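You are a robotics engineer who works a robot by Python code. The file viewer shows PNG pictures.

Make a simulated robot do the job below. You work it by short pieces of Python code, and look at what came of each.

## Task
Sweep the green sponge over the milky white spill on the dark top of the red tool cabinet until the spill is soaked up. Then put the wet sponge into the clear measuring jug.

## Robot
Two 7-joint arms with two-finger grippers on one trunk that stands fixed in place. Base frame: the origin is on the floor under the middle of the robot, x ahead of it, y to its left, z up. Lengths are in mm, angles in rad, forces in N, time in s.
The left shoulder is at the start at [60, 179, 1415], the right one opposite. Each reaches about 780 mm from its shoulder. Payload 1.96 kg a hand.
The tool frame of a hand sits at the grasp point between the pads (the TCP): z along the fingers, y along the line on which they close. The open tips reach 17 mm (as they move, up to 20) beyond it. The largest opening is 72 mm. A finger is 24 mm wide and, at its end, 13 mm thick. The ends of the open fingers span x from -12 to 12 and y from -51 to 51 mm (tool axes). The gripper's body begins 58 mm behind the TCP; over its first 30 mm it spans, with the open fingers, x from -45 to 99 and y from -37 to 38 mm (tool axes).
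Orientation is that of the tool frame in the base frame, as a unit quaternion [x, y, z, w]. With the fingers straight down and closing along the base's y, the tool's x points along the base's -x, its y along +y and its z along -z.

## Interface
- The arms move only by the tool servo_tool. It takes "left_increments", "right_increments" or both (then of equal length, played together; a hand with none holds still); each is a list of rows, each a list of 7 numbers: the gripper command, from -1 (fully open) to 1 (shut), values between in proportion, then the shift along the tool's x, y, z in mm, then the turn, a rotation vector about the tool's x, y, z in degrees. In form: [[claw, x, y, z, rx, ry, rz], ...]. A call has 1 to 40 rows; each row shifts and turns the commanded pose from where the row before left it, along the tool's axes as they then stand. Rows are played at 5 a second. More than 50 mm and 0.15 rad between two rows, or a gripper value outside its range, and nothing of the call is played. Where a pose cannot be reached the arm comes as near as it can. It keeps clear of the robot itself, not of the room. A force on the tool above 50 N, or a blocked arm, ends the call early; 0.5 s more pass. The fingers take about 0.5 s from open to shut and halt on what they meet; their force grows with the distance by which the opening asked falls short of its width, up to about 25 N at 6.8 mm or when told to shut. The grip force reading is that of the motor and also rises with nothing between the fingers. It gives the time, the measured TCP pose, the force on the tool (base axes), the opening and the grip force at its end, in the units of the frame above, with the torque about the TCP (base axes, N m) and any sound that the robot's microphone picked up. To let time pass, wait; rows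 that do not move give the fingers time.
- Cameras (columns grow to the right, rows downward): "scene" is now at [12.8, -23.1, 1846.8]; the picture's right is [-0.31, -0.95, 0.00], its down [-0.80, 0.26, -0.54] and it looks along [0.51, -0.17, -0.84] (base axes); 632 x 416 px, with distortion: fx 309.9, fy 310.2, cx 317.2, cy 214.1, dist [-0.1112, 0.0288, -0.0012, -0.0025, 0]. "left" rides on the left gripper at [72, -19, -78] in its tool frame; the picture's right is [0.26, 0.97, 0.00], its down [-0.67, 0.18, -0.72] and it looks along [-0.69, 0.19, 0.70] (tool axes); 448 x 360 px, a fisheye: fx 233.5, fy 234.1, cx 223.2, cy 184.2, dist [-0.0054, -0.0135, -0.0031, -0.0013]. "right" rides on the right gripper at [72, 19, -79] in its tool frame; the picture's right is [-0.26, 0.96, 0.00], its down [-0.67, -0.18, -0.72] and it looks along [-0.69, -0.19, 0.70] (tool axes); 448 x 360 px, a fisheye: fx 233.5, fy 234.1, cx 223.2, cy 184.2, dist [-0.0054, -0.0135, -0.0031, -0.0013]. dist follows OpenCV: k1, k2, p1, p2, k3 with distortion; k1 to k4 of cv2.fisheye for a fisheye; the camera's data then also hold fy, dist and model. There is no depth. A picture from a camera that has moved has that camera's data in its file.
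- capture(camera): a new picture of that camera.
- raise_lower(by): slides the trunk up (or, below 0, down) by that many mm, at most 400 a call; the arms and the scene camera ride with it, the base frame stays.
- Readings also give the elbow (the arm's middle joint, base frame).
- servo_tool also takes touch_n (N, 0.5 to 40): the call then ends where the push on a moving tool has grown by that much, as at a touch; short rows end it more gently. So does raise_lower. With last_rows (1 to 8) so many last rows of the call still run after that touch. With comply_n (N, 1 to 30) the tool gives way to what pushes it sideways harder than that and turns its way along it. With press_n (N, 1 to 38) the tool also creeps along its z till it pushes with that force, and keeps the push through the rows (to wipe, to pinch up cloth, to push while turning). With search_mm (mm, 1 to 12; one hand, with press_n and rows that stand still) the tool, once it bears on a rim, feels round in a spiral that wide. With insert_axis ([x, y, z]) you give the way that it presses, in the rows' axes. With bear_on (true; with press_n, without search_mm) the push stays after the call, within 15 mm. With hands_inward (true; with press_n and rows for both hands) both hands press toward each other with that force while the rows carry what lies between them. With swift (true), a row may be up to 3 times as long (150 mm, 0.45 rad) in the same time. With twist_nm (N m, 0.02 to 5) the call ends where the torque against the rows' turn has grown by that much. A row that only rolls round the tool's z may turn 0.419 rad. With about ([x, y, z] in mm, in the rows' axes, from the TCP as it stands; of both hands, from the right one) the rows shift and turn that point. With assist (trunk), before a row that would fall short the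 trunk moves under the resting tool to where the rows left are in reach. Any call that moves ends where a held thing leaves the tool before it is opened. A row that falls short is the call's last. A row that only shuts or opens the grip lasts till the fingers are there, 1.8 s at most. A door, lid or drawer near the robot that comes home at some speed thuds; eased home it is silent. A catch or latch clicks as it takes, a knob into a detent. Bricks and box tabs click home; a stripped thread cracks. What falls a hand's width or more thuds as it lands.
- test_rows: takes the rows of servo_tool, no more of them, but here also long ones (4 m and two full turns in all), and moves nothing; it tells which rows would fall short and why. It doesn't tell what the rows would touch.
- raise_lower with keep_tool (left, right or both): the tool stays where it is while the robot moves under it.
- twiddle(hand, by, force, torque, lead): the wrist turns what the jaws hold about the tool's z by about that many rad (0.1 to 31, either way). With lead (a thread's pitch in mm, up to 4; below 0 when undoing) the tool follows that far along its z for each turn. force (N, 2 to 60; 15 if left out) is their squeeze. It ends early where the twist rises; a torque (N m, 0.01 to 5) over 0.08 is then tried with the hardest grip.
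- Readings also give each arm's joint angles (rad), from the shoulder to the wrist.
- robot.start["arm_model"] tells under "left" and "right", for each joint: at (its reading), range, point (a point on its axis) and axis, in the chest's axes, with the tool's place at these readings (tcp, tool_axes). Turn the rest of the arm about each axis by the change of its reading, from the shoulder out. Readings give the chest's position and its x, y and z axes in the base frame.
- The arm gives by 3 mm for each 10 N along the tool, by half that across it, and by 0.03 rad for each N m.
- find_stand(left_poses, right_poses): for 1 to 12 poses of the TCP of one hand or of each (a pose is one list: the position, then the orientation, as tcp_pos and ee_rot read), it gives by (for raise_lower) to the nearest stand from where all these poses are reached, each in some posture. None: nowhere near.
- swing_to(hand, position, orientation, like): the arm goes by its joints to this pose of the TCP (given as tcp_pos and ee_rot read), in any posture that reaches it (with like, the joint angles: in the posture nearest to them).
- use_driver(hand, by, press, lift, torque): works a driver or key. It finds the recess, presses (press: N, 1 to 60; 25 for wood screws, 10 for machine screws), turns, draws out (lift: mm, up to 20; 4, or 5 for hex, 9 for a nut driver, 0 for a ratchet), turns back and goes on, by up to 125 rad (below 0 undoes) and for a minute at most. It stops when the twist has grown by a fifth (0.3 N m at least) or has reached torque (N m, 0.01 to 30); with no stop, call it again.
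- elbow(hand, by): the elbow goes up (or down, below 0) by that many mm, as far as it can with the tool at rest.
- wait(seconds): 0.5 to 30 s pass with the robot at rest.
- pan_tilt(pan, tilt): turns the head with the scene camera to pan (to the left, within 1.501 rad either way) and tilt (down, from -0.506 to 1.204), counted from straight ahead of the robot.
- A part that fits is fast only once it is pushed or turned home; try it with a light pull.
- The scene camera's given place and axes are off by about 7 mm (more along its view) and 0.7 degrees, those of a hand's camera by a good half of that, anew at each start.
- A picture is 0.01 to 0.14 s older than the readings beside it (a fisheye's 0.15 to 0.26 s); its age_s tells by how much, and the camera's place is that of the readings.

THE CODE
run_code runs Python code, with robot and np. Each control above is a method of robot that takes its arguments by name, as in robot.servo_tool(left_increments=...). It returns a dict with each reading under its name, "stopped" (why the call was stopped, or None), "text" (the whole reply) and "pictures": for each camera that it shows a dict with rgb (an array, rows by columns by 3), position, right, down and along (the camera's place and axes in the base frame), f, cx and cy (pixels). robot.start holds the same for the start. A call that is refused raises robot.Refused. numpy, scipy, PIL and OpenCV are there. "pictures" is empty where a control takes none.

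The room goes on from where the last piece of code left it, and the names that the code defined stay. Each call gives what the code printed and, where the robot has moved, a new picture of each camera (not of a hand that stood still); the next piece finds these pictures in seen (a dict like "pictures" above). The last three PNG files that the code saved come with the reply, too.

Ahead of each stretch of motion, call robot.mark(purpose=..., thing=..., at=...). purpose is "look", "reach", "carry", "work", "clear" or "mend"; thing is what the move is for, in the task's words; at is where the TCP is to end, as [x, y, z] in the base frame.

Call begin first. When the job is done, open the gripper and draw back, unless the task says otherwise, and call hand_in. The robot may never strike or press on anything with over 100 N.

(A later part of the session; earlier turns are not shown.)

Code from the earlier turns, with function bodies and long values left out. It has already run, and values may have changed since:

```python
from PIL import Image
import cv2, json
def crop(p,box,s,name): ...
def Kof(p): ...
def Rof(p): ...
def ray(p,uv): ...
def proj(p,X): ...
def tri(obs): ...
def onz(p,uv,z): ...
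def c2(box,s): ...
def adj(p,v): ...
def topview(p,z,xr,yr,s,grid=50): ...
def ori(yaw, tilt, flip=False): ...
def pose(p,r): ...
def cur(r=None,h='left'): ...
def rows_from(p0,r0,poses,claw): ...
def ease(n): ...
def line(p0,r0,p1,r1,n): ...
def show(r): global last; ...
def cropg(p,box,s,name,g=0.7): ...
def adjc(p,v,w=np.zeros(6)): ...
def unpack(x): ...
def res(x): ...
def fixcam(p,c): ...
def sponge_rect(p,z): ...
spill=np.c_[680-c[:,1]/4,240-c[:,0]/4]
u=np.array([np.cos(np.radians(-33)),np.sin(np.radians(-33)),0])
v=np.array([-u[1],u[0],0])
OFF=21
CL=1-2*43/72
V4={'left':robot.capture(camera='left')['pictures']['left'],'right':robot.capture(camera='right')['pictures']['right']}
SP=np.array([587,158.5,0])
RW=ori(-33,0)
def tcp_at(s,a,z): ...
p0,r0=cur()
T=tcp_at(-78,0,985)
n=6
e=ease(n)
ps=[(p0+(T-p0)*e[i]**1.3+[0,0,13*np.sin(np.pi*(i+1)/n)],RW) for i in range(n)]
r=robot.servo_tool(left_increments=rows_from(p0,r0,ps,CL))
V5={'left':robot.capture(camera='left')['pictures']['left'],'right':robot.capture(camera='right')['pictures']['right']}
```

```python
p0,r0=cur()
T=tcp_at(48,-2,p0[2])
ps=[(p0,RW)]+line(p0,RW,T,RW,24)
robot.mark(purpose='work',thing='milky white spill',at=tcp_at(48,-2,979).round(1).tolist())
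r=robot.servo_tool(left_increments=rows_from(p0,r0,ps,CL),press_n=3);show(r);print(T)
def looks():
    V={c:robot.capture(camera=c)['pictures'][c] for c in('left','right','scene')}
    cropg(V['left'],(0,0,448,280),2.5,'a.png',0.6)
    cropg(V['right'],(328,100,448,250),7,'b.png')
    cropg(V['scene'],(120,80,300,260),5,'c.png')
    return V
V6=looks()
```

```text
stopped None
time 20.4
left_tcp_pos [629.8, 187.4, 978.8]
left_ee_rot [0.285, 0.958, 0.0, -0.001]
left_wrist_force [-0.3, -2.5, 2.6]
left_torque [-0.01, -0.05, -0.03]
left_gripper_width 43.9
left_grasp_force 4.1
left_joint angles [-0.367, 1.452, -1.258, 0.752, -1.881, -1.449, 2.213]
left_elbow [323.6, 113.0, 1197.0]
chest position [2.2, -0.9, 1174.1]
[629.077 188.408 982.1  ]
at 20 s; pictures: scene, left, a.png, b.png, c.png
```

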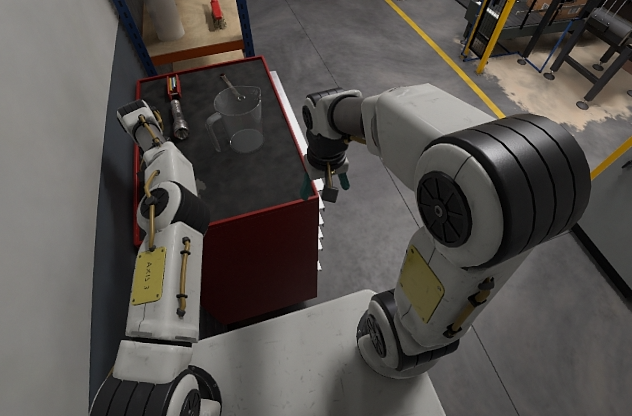

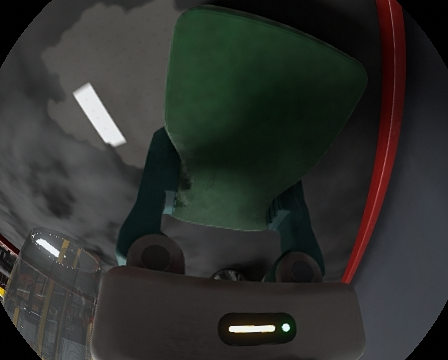

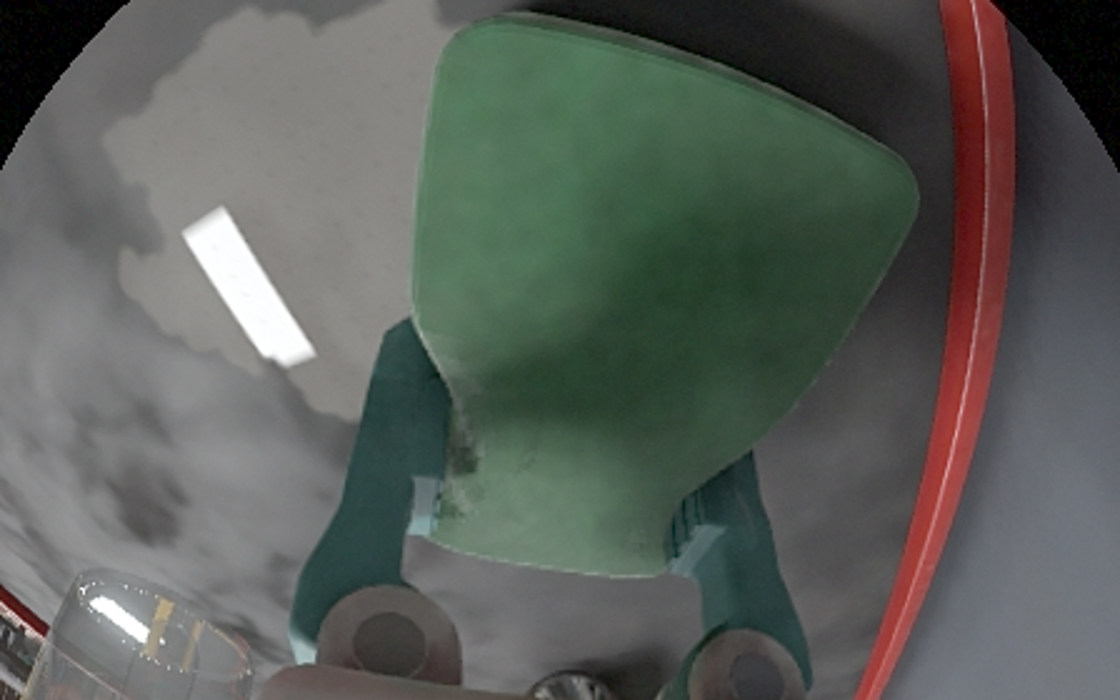

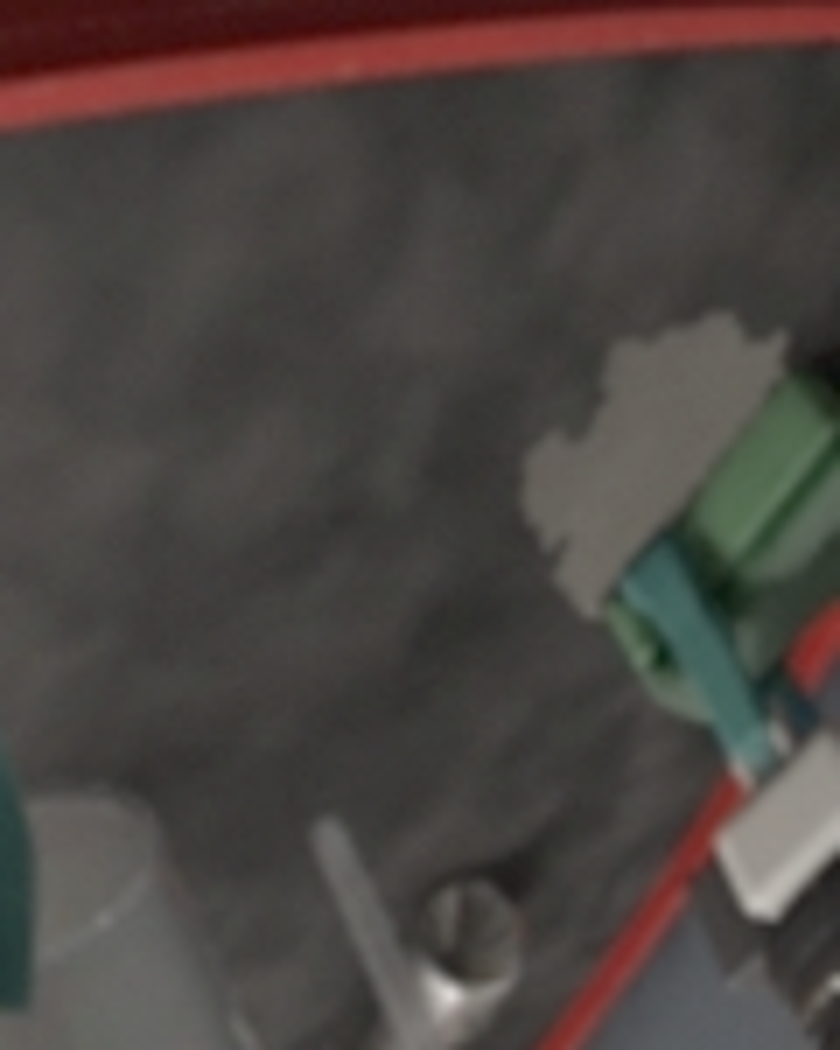

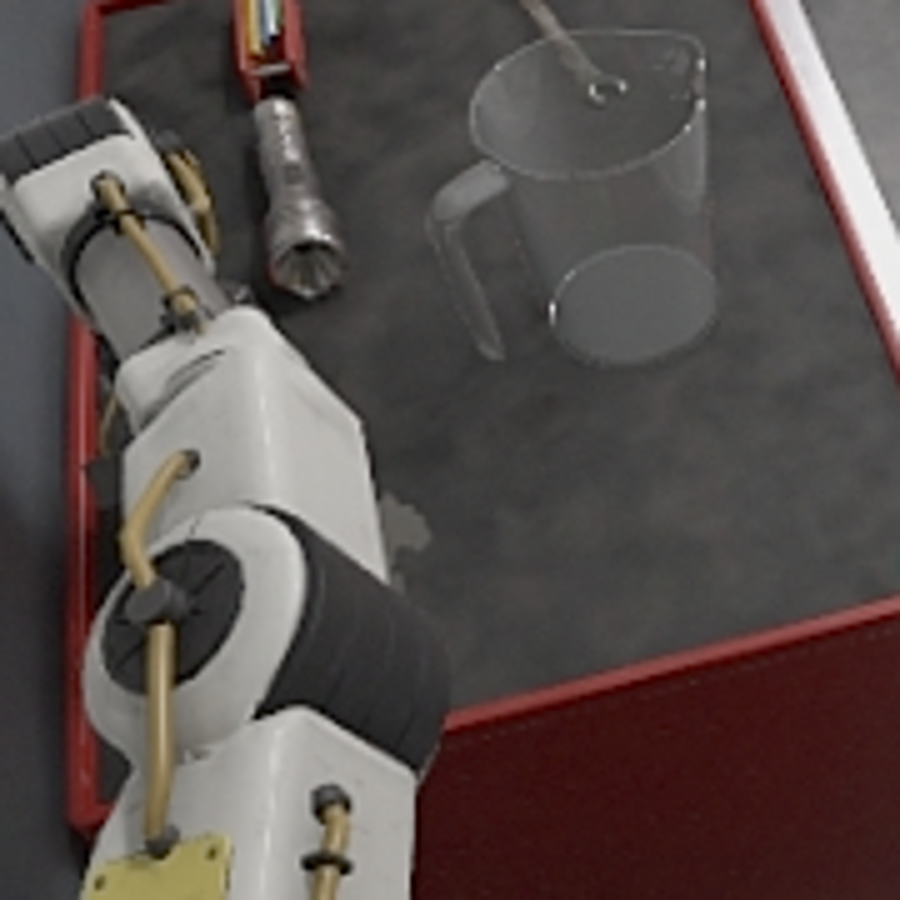

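```python
def uvview(p,z=952.5,s=4,half=130,g=0.6):
    a=np.arange(half,-half,-1/s);A,B=np.meshgrid(a,a,indexing='ij')
    Xw=SP+A.reshape(-1,1)*u+B.reshape(-1,1)*v+[0,0,z]
    uv=proj(p,Xw).astype(np.float32).reshape(*A.shape,2)
    im=cv2.remap(np.ascontiguousarray(p['rgb']),uv[...,0],uv[...,1],cv2.INTER_CUBIC)
    im=(255*(im/255.)**g).astype(np.uint8)
    for k in range(-120,121,20):
        cv2.putText(im,str(k),(2,int((half-k)*s)),0,0.4,(255,255,0));cv2.putText(im,str(k),(int((half-k)*s)-8,12),0,0.4,(255,255,0))
        for j in range(-120,121,20): cv2.drawMarker(im,(int((half-k)*s),int((half-j)*s)),(255,255,0),cv2.MARKER_CROSS,4)
    d=spill-SP[:2]
    for q in d[::12]: cv2.circle(im,(int((half-q@v[:2])*s),int((half-q@u[:2])*s)),1,(255,0,0),-1)
    return Image.fromarray(im)
uvview(fixcam(V6['left'],'L')).save('a.png');uvview(fixcam(V6['right'],'R')).save('b.png')
```

```text
at 20 s; pictures: a.png, b.png
```

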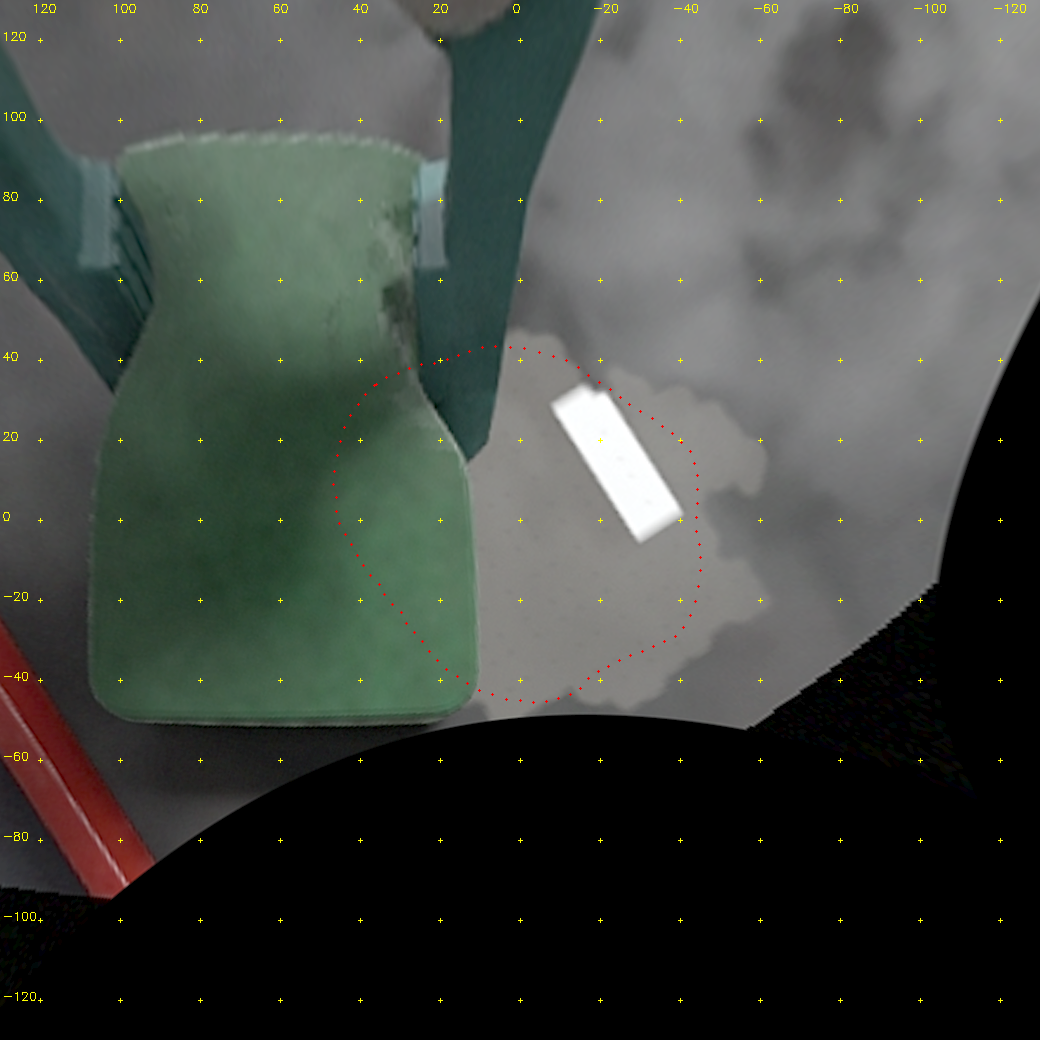

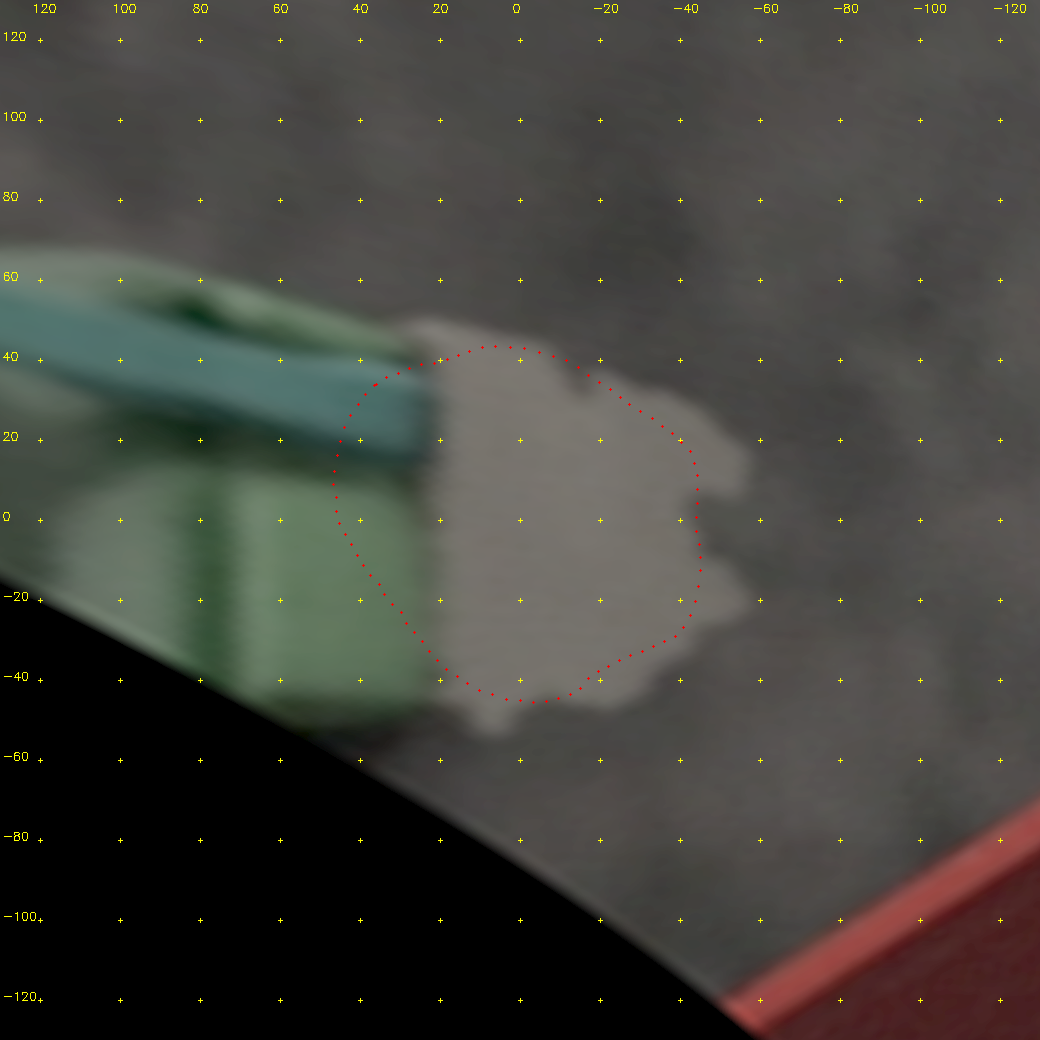

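```python
def sa_now():
    p,_=cur();d=p-SP;return d@v,d@u-OFF
def stroke(way,n,press=3):
    p0,r0=cur();pts=np.array([sa_now()]+list(way),float)
    t=np.r_[0,np.cumsum(np.linalg.norm(np.diff(pts,axis=0),axis=1))]
    from scipy.interpolate import PchipInterpolator
    f=PchipInterpolator(t/t[-1],pts)
    ps=[(tcp_at(*f(e),p0[2]),RW) for e in ease(n)]
    robot.mark(purpose='work',thing='milky white spill',at=ps[-1][0].round(1).tolist())
    r=robot.servo_tool(left_increments=rows_from(p0,r0,ps,CL),press_n=press);show(r);print(sa_now());return r
stroke([(25,-13),(-20,-13),(-72,-4)],22,3.5)
V7=looks()
uvview(fixcam(V7['left'],'L')).save('c.png')
```

```text
stopped None
time 25.2
left_tcp_pos [561.4, 91.6, 980.2]
left_ee_rot [0.287, 0.958, -0.001, 0.002]
left_wrist_force [-0.3, 4.5, 4.3]
left_torque [-0.03, 0.08, -0.05]
left_gripper_width 43.9
left_grasp_force 3.4
left_joint angles [-0.836, 1.34, -1.269, 1.299, -1.874, -1.347, 2.166]
left_elbow [261.4, 4.7, 1227.1]
chest position [0.9, 1.5, 1173.9]
(np.float64(-70.04982029193359), np.float64(-6.033615096897561))
at 25 s; pictures: scene, left, a.png, b.png, c.png
```

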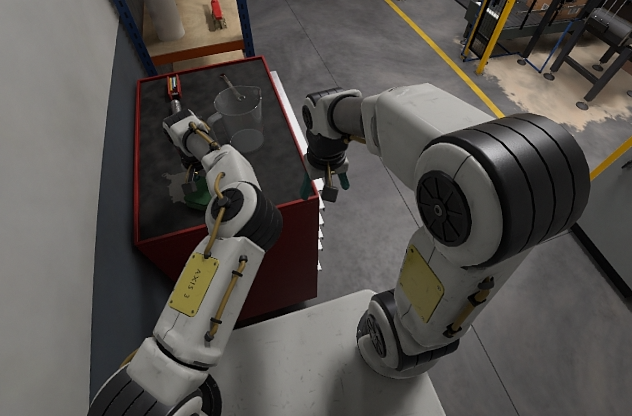

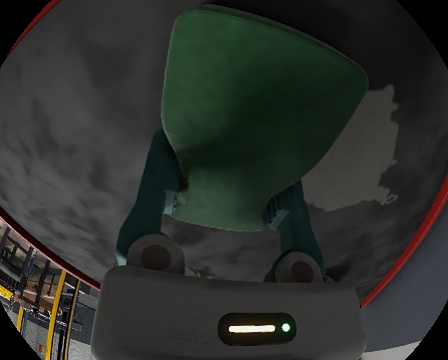

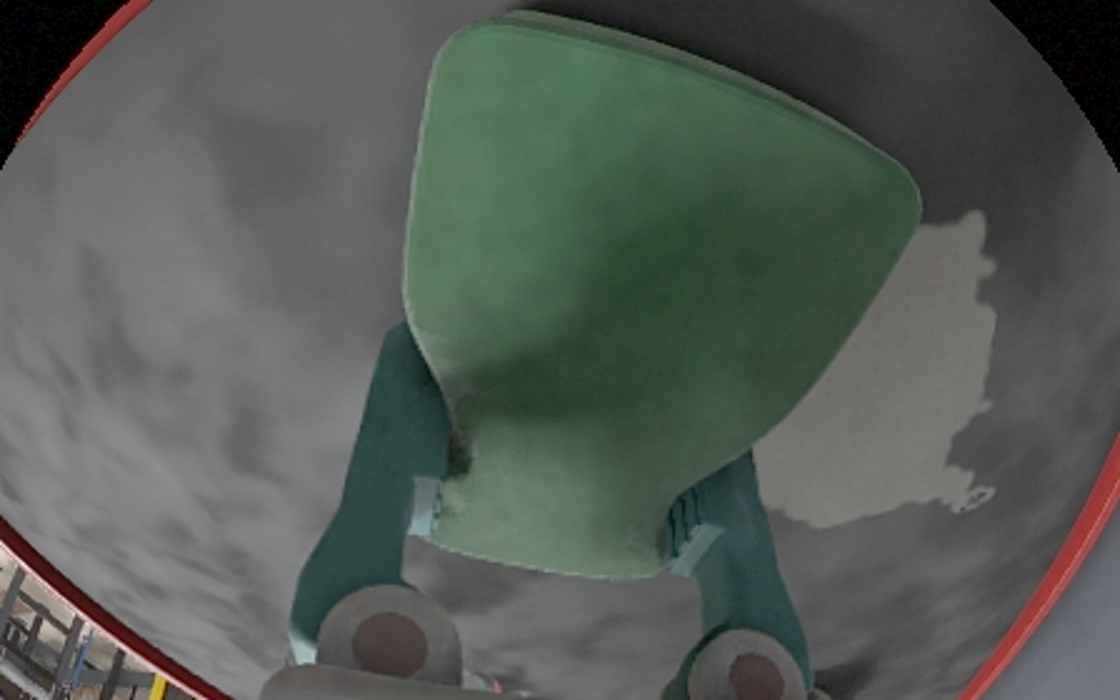

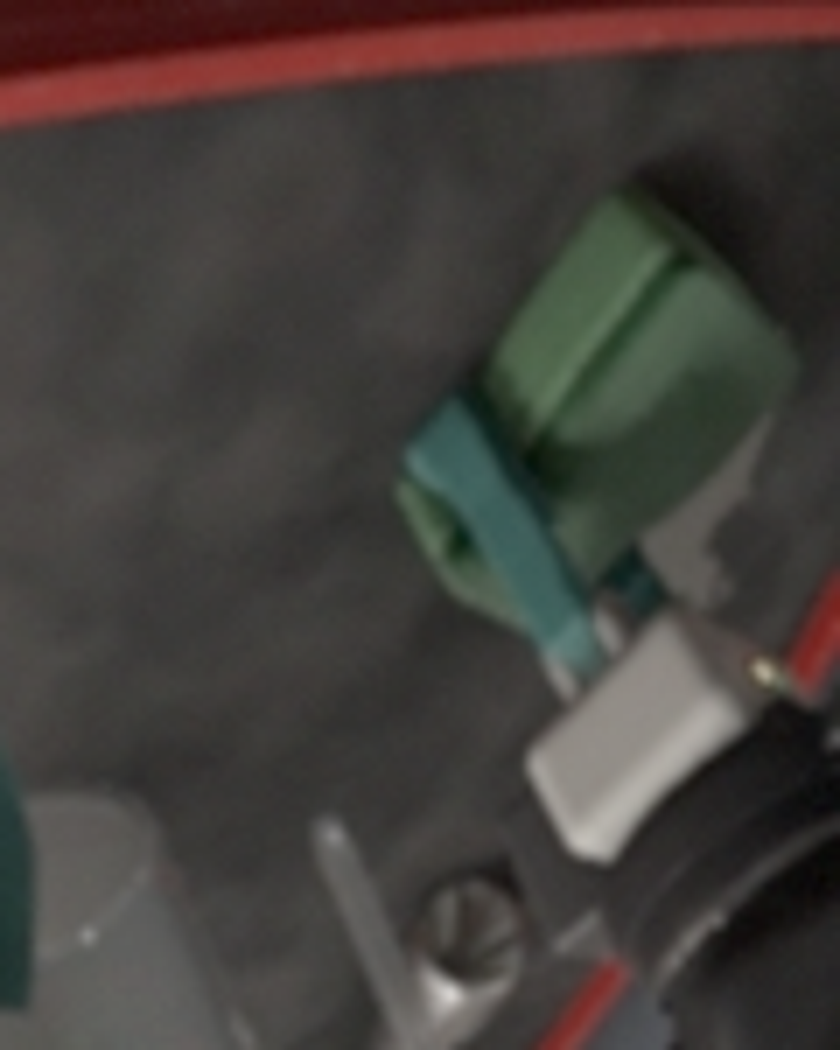

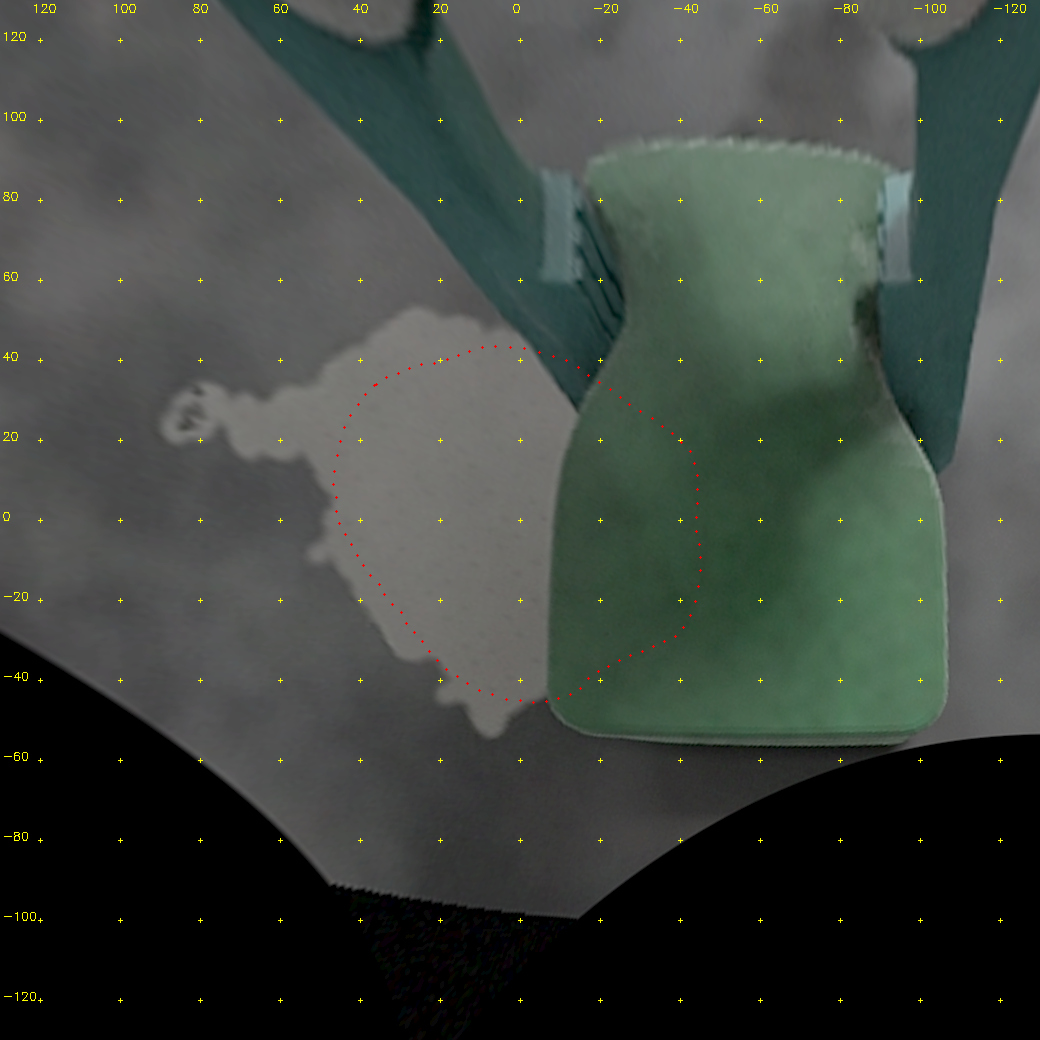

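```python
def level(p,pts,c='L'):
    q=fixcam(p,c);out=[]
    for s,a in pts:
        x,y=proj(q,SP+s*v+a*u+[0,0,952.5])[0].round().astype(int)
        out.append(p['rgb'][y-2:y+3,x-2:x+3].mean().round(1))
    return out
pts=[(20,0),(30,30),(10,-30),(70,-10),(70,60)]
print(level(V5['left'],pts));print(level(V7['left'],pts))
r=robot.wait(seconds=8);show(r)
V8=looks();print(level(V8['left'],pts))
uvview(fixcam(V8['left'],'L')).save('c.png')
```

```text
[np.float64(138.7), np.float64(137.7), np.float64(134.8), np.float64(34.5), np.float64(39.1)]
[np.float64(67.1), np.float64(71.4), np.float64(60.1), np.float64(43.5), np.float64(46.7)]
stopped None
time 33.2
left_tcp_pos [561.4, 91.5, 980.2]
left_ee_rot [0.286, 0.958, -0.001, 0.002]
left_wrist_force [-0.8, 3.6, 5.0]
left_torque [0.01, 0.09, -0.09]
left_gripper_width 43.9
left_grasp_force 3.3
left_joint angles [-0.834, 1.342, -1.271, 1.297, -1.876, -1.347, 2.168]
left_elbow [263.8, 4.2, 1226.3]
chest position [0.9, 1.4, 1173.8]
[np.float64(51.8), np.float64(56.8), np.float64(41.7), np.float64(42.7), np.float64(46.3)]
at 33 s; pictures: scene, a.png, b.png, c.png
```

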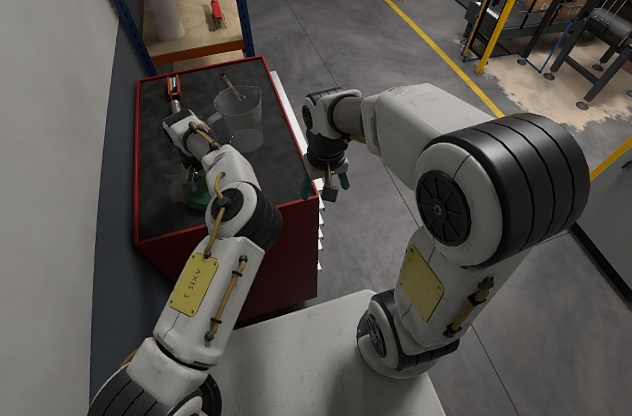

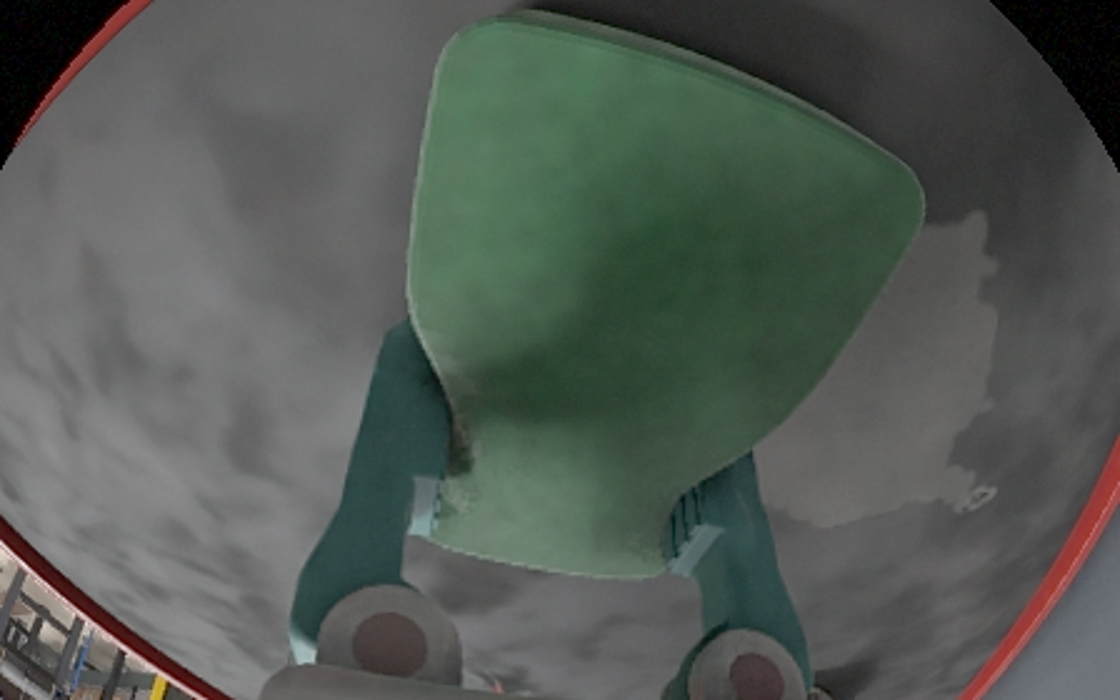

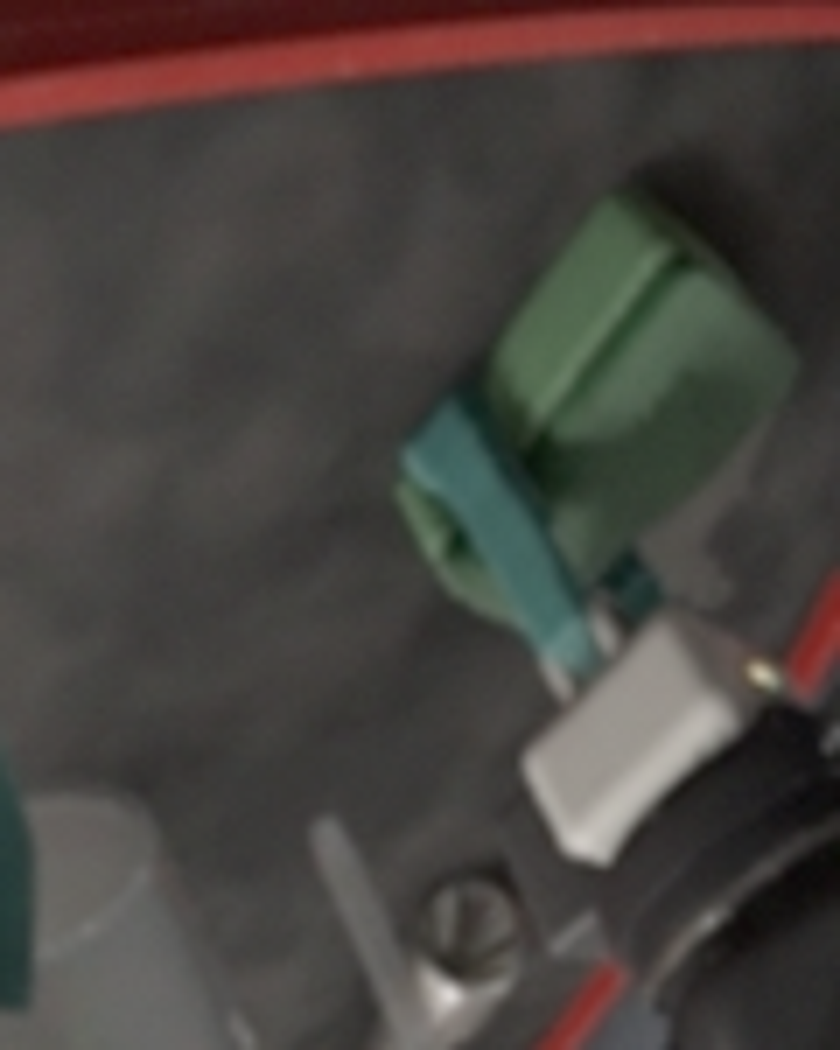

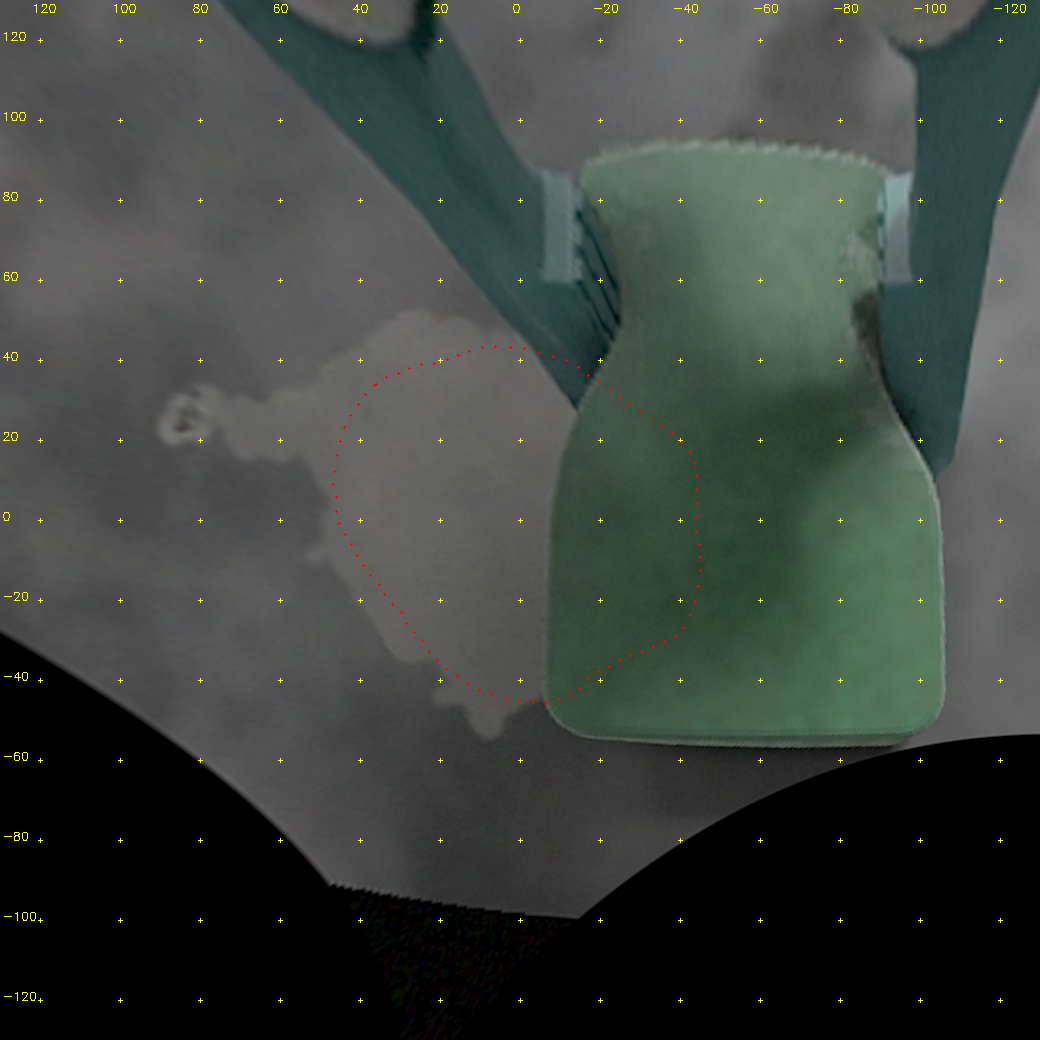

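```python
def avg(c,n=6):
    ps=[robot.capture(camera=c)['pictures'][c] for _ in range(n)]
    q=dict(ps[-1]);q['rgb']=np.mean([p['rgb'] for p in ps],0).round().astype(np.uint8);return q
A=avg('left',3);B=avg('scene',3)
def zoom(p,c,Xw,h,s,name,gain=2.2):
    x,y=proj(fixcam(p,c),Xw)[0].round().astype(int)
    im=Image.fromarray(np.clip(p['rgb']*gain,0,255).astype(np.uint8)).crop((x-h,y-h,x+h,y+h));im.resize((2*h*s,2*h*s),Image.BICUBIC).save(name)
D=SP+82*v+26*u+[0,0,952.5];print(D)
zoom(A,'L',D,25,16,'a.png');zoom(B,'S',D,30,14,'b.png');zoom(V7['left'],'L',D,25,16,'c.png')
p0,r0=cur()
for s,a in((72,0),(80,0),(76,8)):
    print(tcp_at(s,a,979),robot.test_rows(left_increments=rows_from(p0,r0,[(tcp_at(s,a,979),RW)],CL))['text'])
```

```text
[653.466 213.11  952.5  ]
[643.826 207.447 979.   ] every row is in reach
[648.183 214.156 979.   ] every row is in reach
[652.714 206.444 979.   ] left hand would fall short: row 1 (row 1: the arm is stretched; short by 4.0 mm and 0.0 rad; no clear posture reaches the last pose from here; it does with the tool turned by [0.052, -0.262, 0.0] rad about the base axes; with assist the robot looks for a place from which the rows are in reach)
at 33 s; pictures: scene, a.png, b.png, c.png
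```

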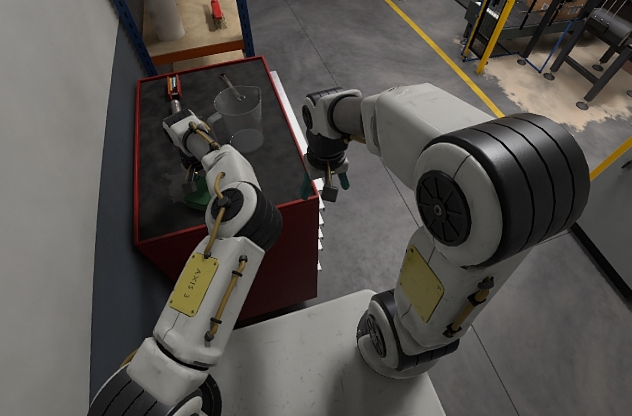

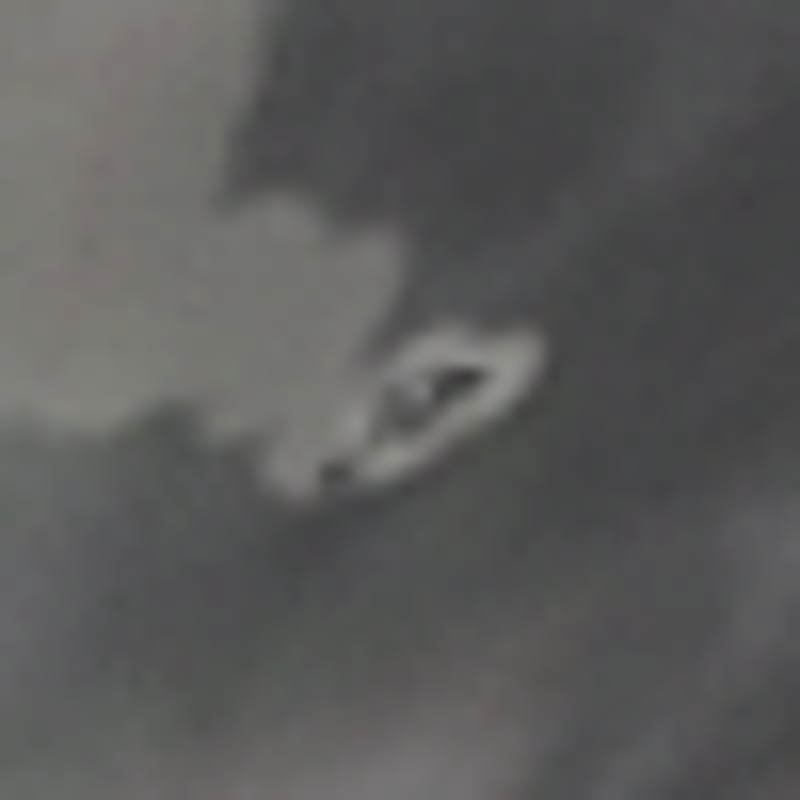

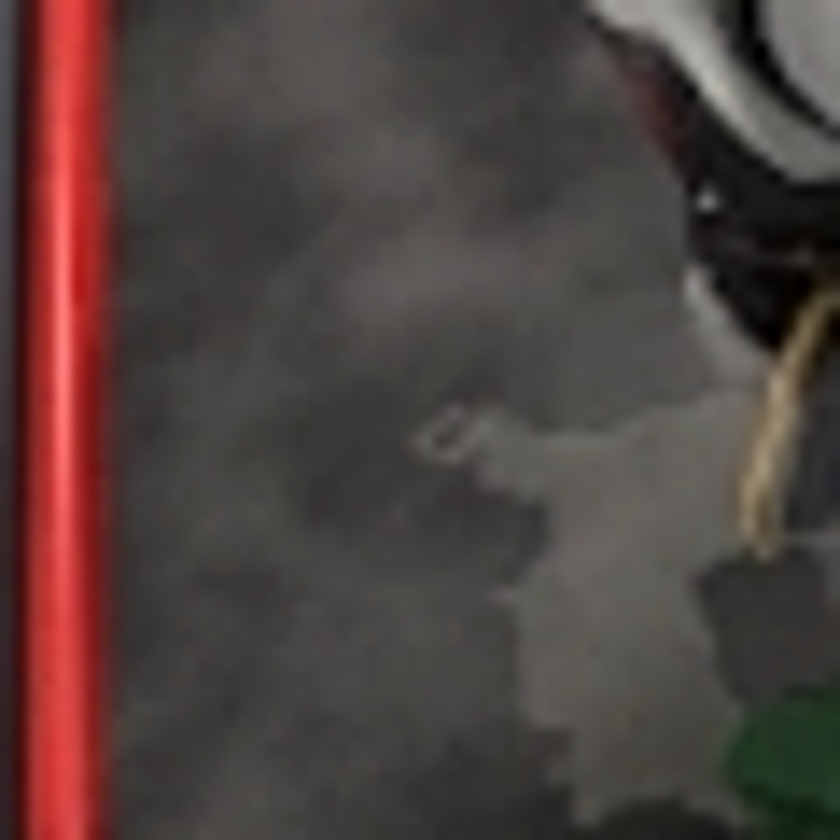

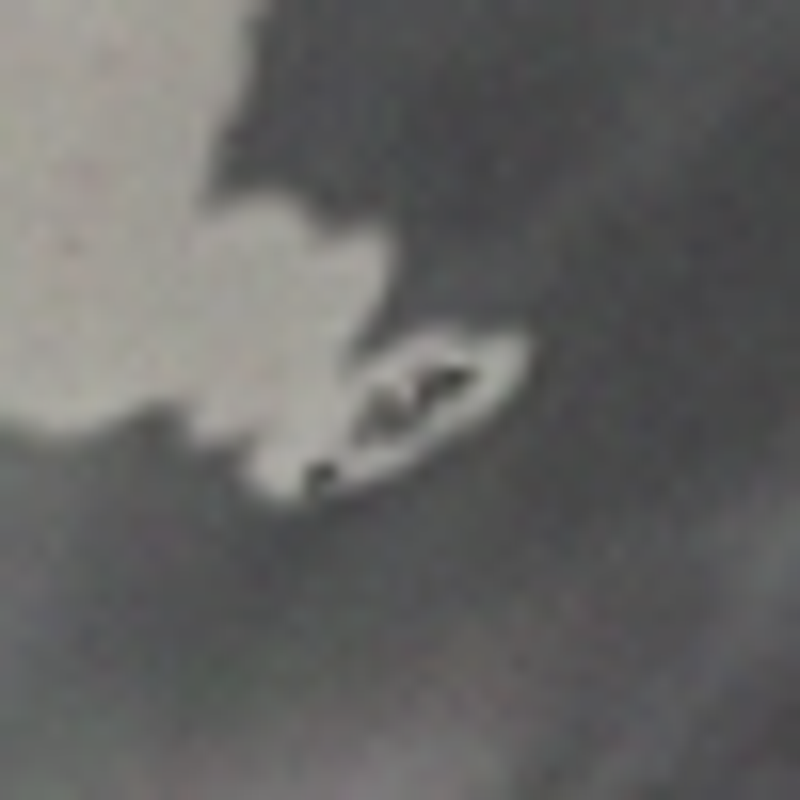

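```python
p0,r0=cur()
T=tcp_at(75,-6,985)
n=9;e=ease(n)
ps=[(p0+(T-p0)*e[i]+[0,0,12*np.sin(np.pi*(i+1)/n)**0.6 if i<n-1 else 0],RW) for i in range(n)]
rows=rows_from(p0,r0,ps,CL)
t=robot.test_rows(left_increments=rows)['text'];print(t,T)
if 'every' in t:
    robot.mark(purpose='work',thing='milky white spill',at=tcp_at(75,-6,980).round(1).tolist())
    r=robot.servo_tool(left_increments=rows);show(r);print(sa_now())
    if r['stopped'] is None:
        p0,r0=cur()
        ps=[(p0,RW)]*4+line(p0,RW,tcp_at(25,3,p0[2]),RW,10)
        robot.mark(purpose='work',thing='milky white spill',at=tcp_at(25,3,980).round(1).tolist())
        r=robot.servo_tool(left_increments=rows_from(p0,r0,ps,CL),press_n=3);show(r);print(sa_now())
V9=looks()
uvview(fixcam(V9['left'],'L')).save('c.png')
```

```text
every row is in reach [640.428 213.231 985.   ]
stopped None
time 35.8
left_tcp_pos [641.8, 213.2, 982.9]
left_ee_rot [0.282, 0.959, 0.0, 0.002]
left_wrist_force [0.4, -1.1, -0.8]
left_torque [0.0, 0.02, -0.02]
left_gripper_width 43.9
left_grasp_force 5.0
left_joint angles [-0.227, 1.48, -1.258, 0.56, -1.881, -1.48, 2.265]
left_elbow [331.4, 152.1, 1190.1]
chest position [2.9, 0.2, 1174.4]
(np.float64(75.72149918543815), np.float64(-4.832608091912771))
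stopped None
time 39.0
left_tcp_pos [619.0, 167.0, 979.4]
left_ee_rot [0.282, 0.959, 0.001, -0.002]
left_wrist_force [0.6, 3.4, 2.7]
left_torque [0.06, -0.02, 0.01]
left_gripper_width 44.4
left_grasp_force 5.8
left_joint angles [-0.464, 1.431, -1.262, 0.864, -1.883, -1.433, 2.215]
left_elbow [314.0, 88.0, 1203.3]
chest position [2.6, 0.1, 1174.4]
(np.float64(24.55714894801697), np.float64(1.2080263766258383))
at 39 s; pictures: scene, left, a.png, b.png, c.png
```

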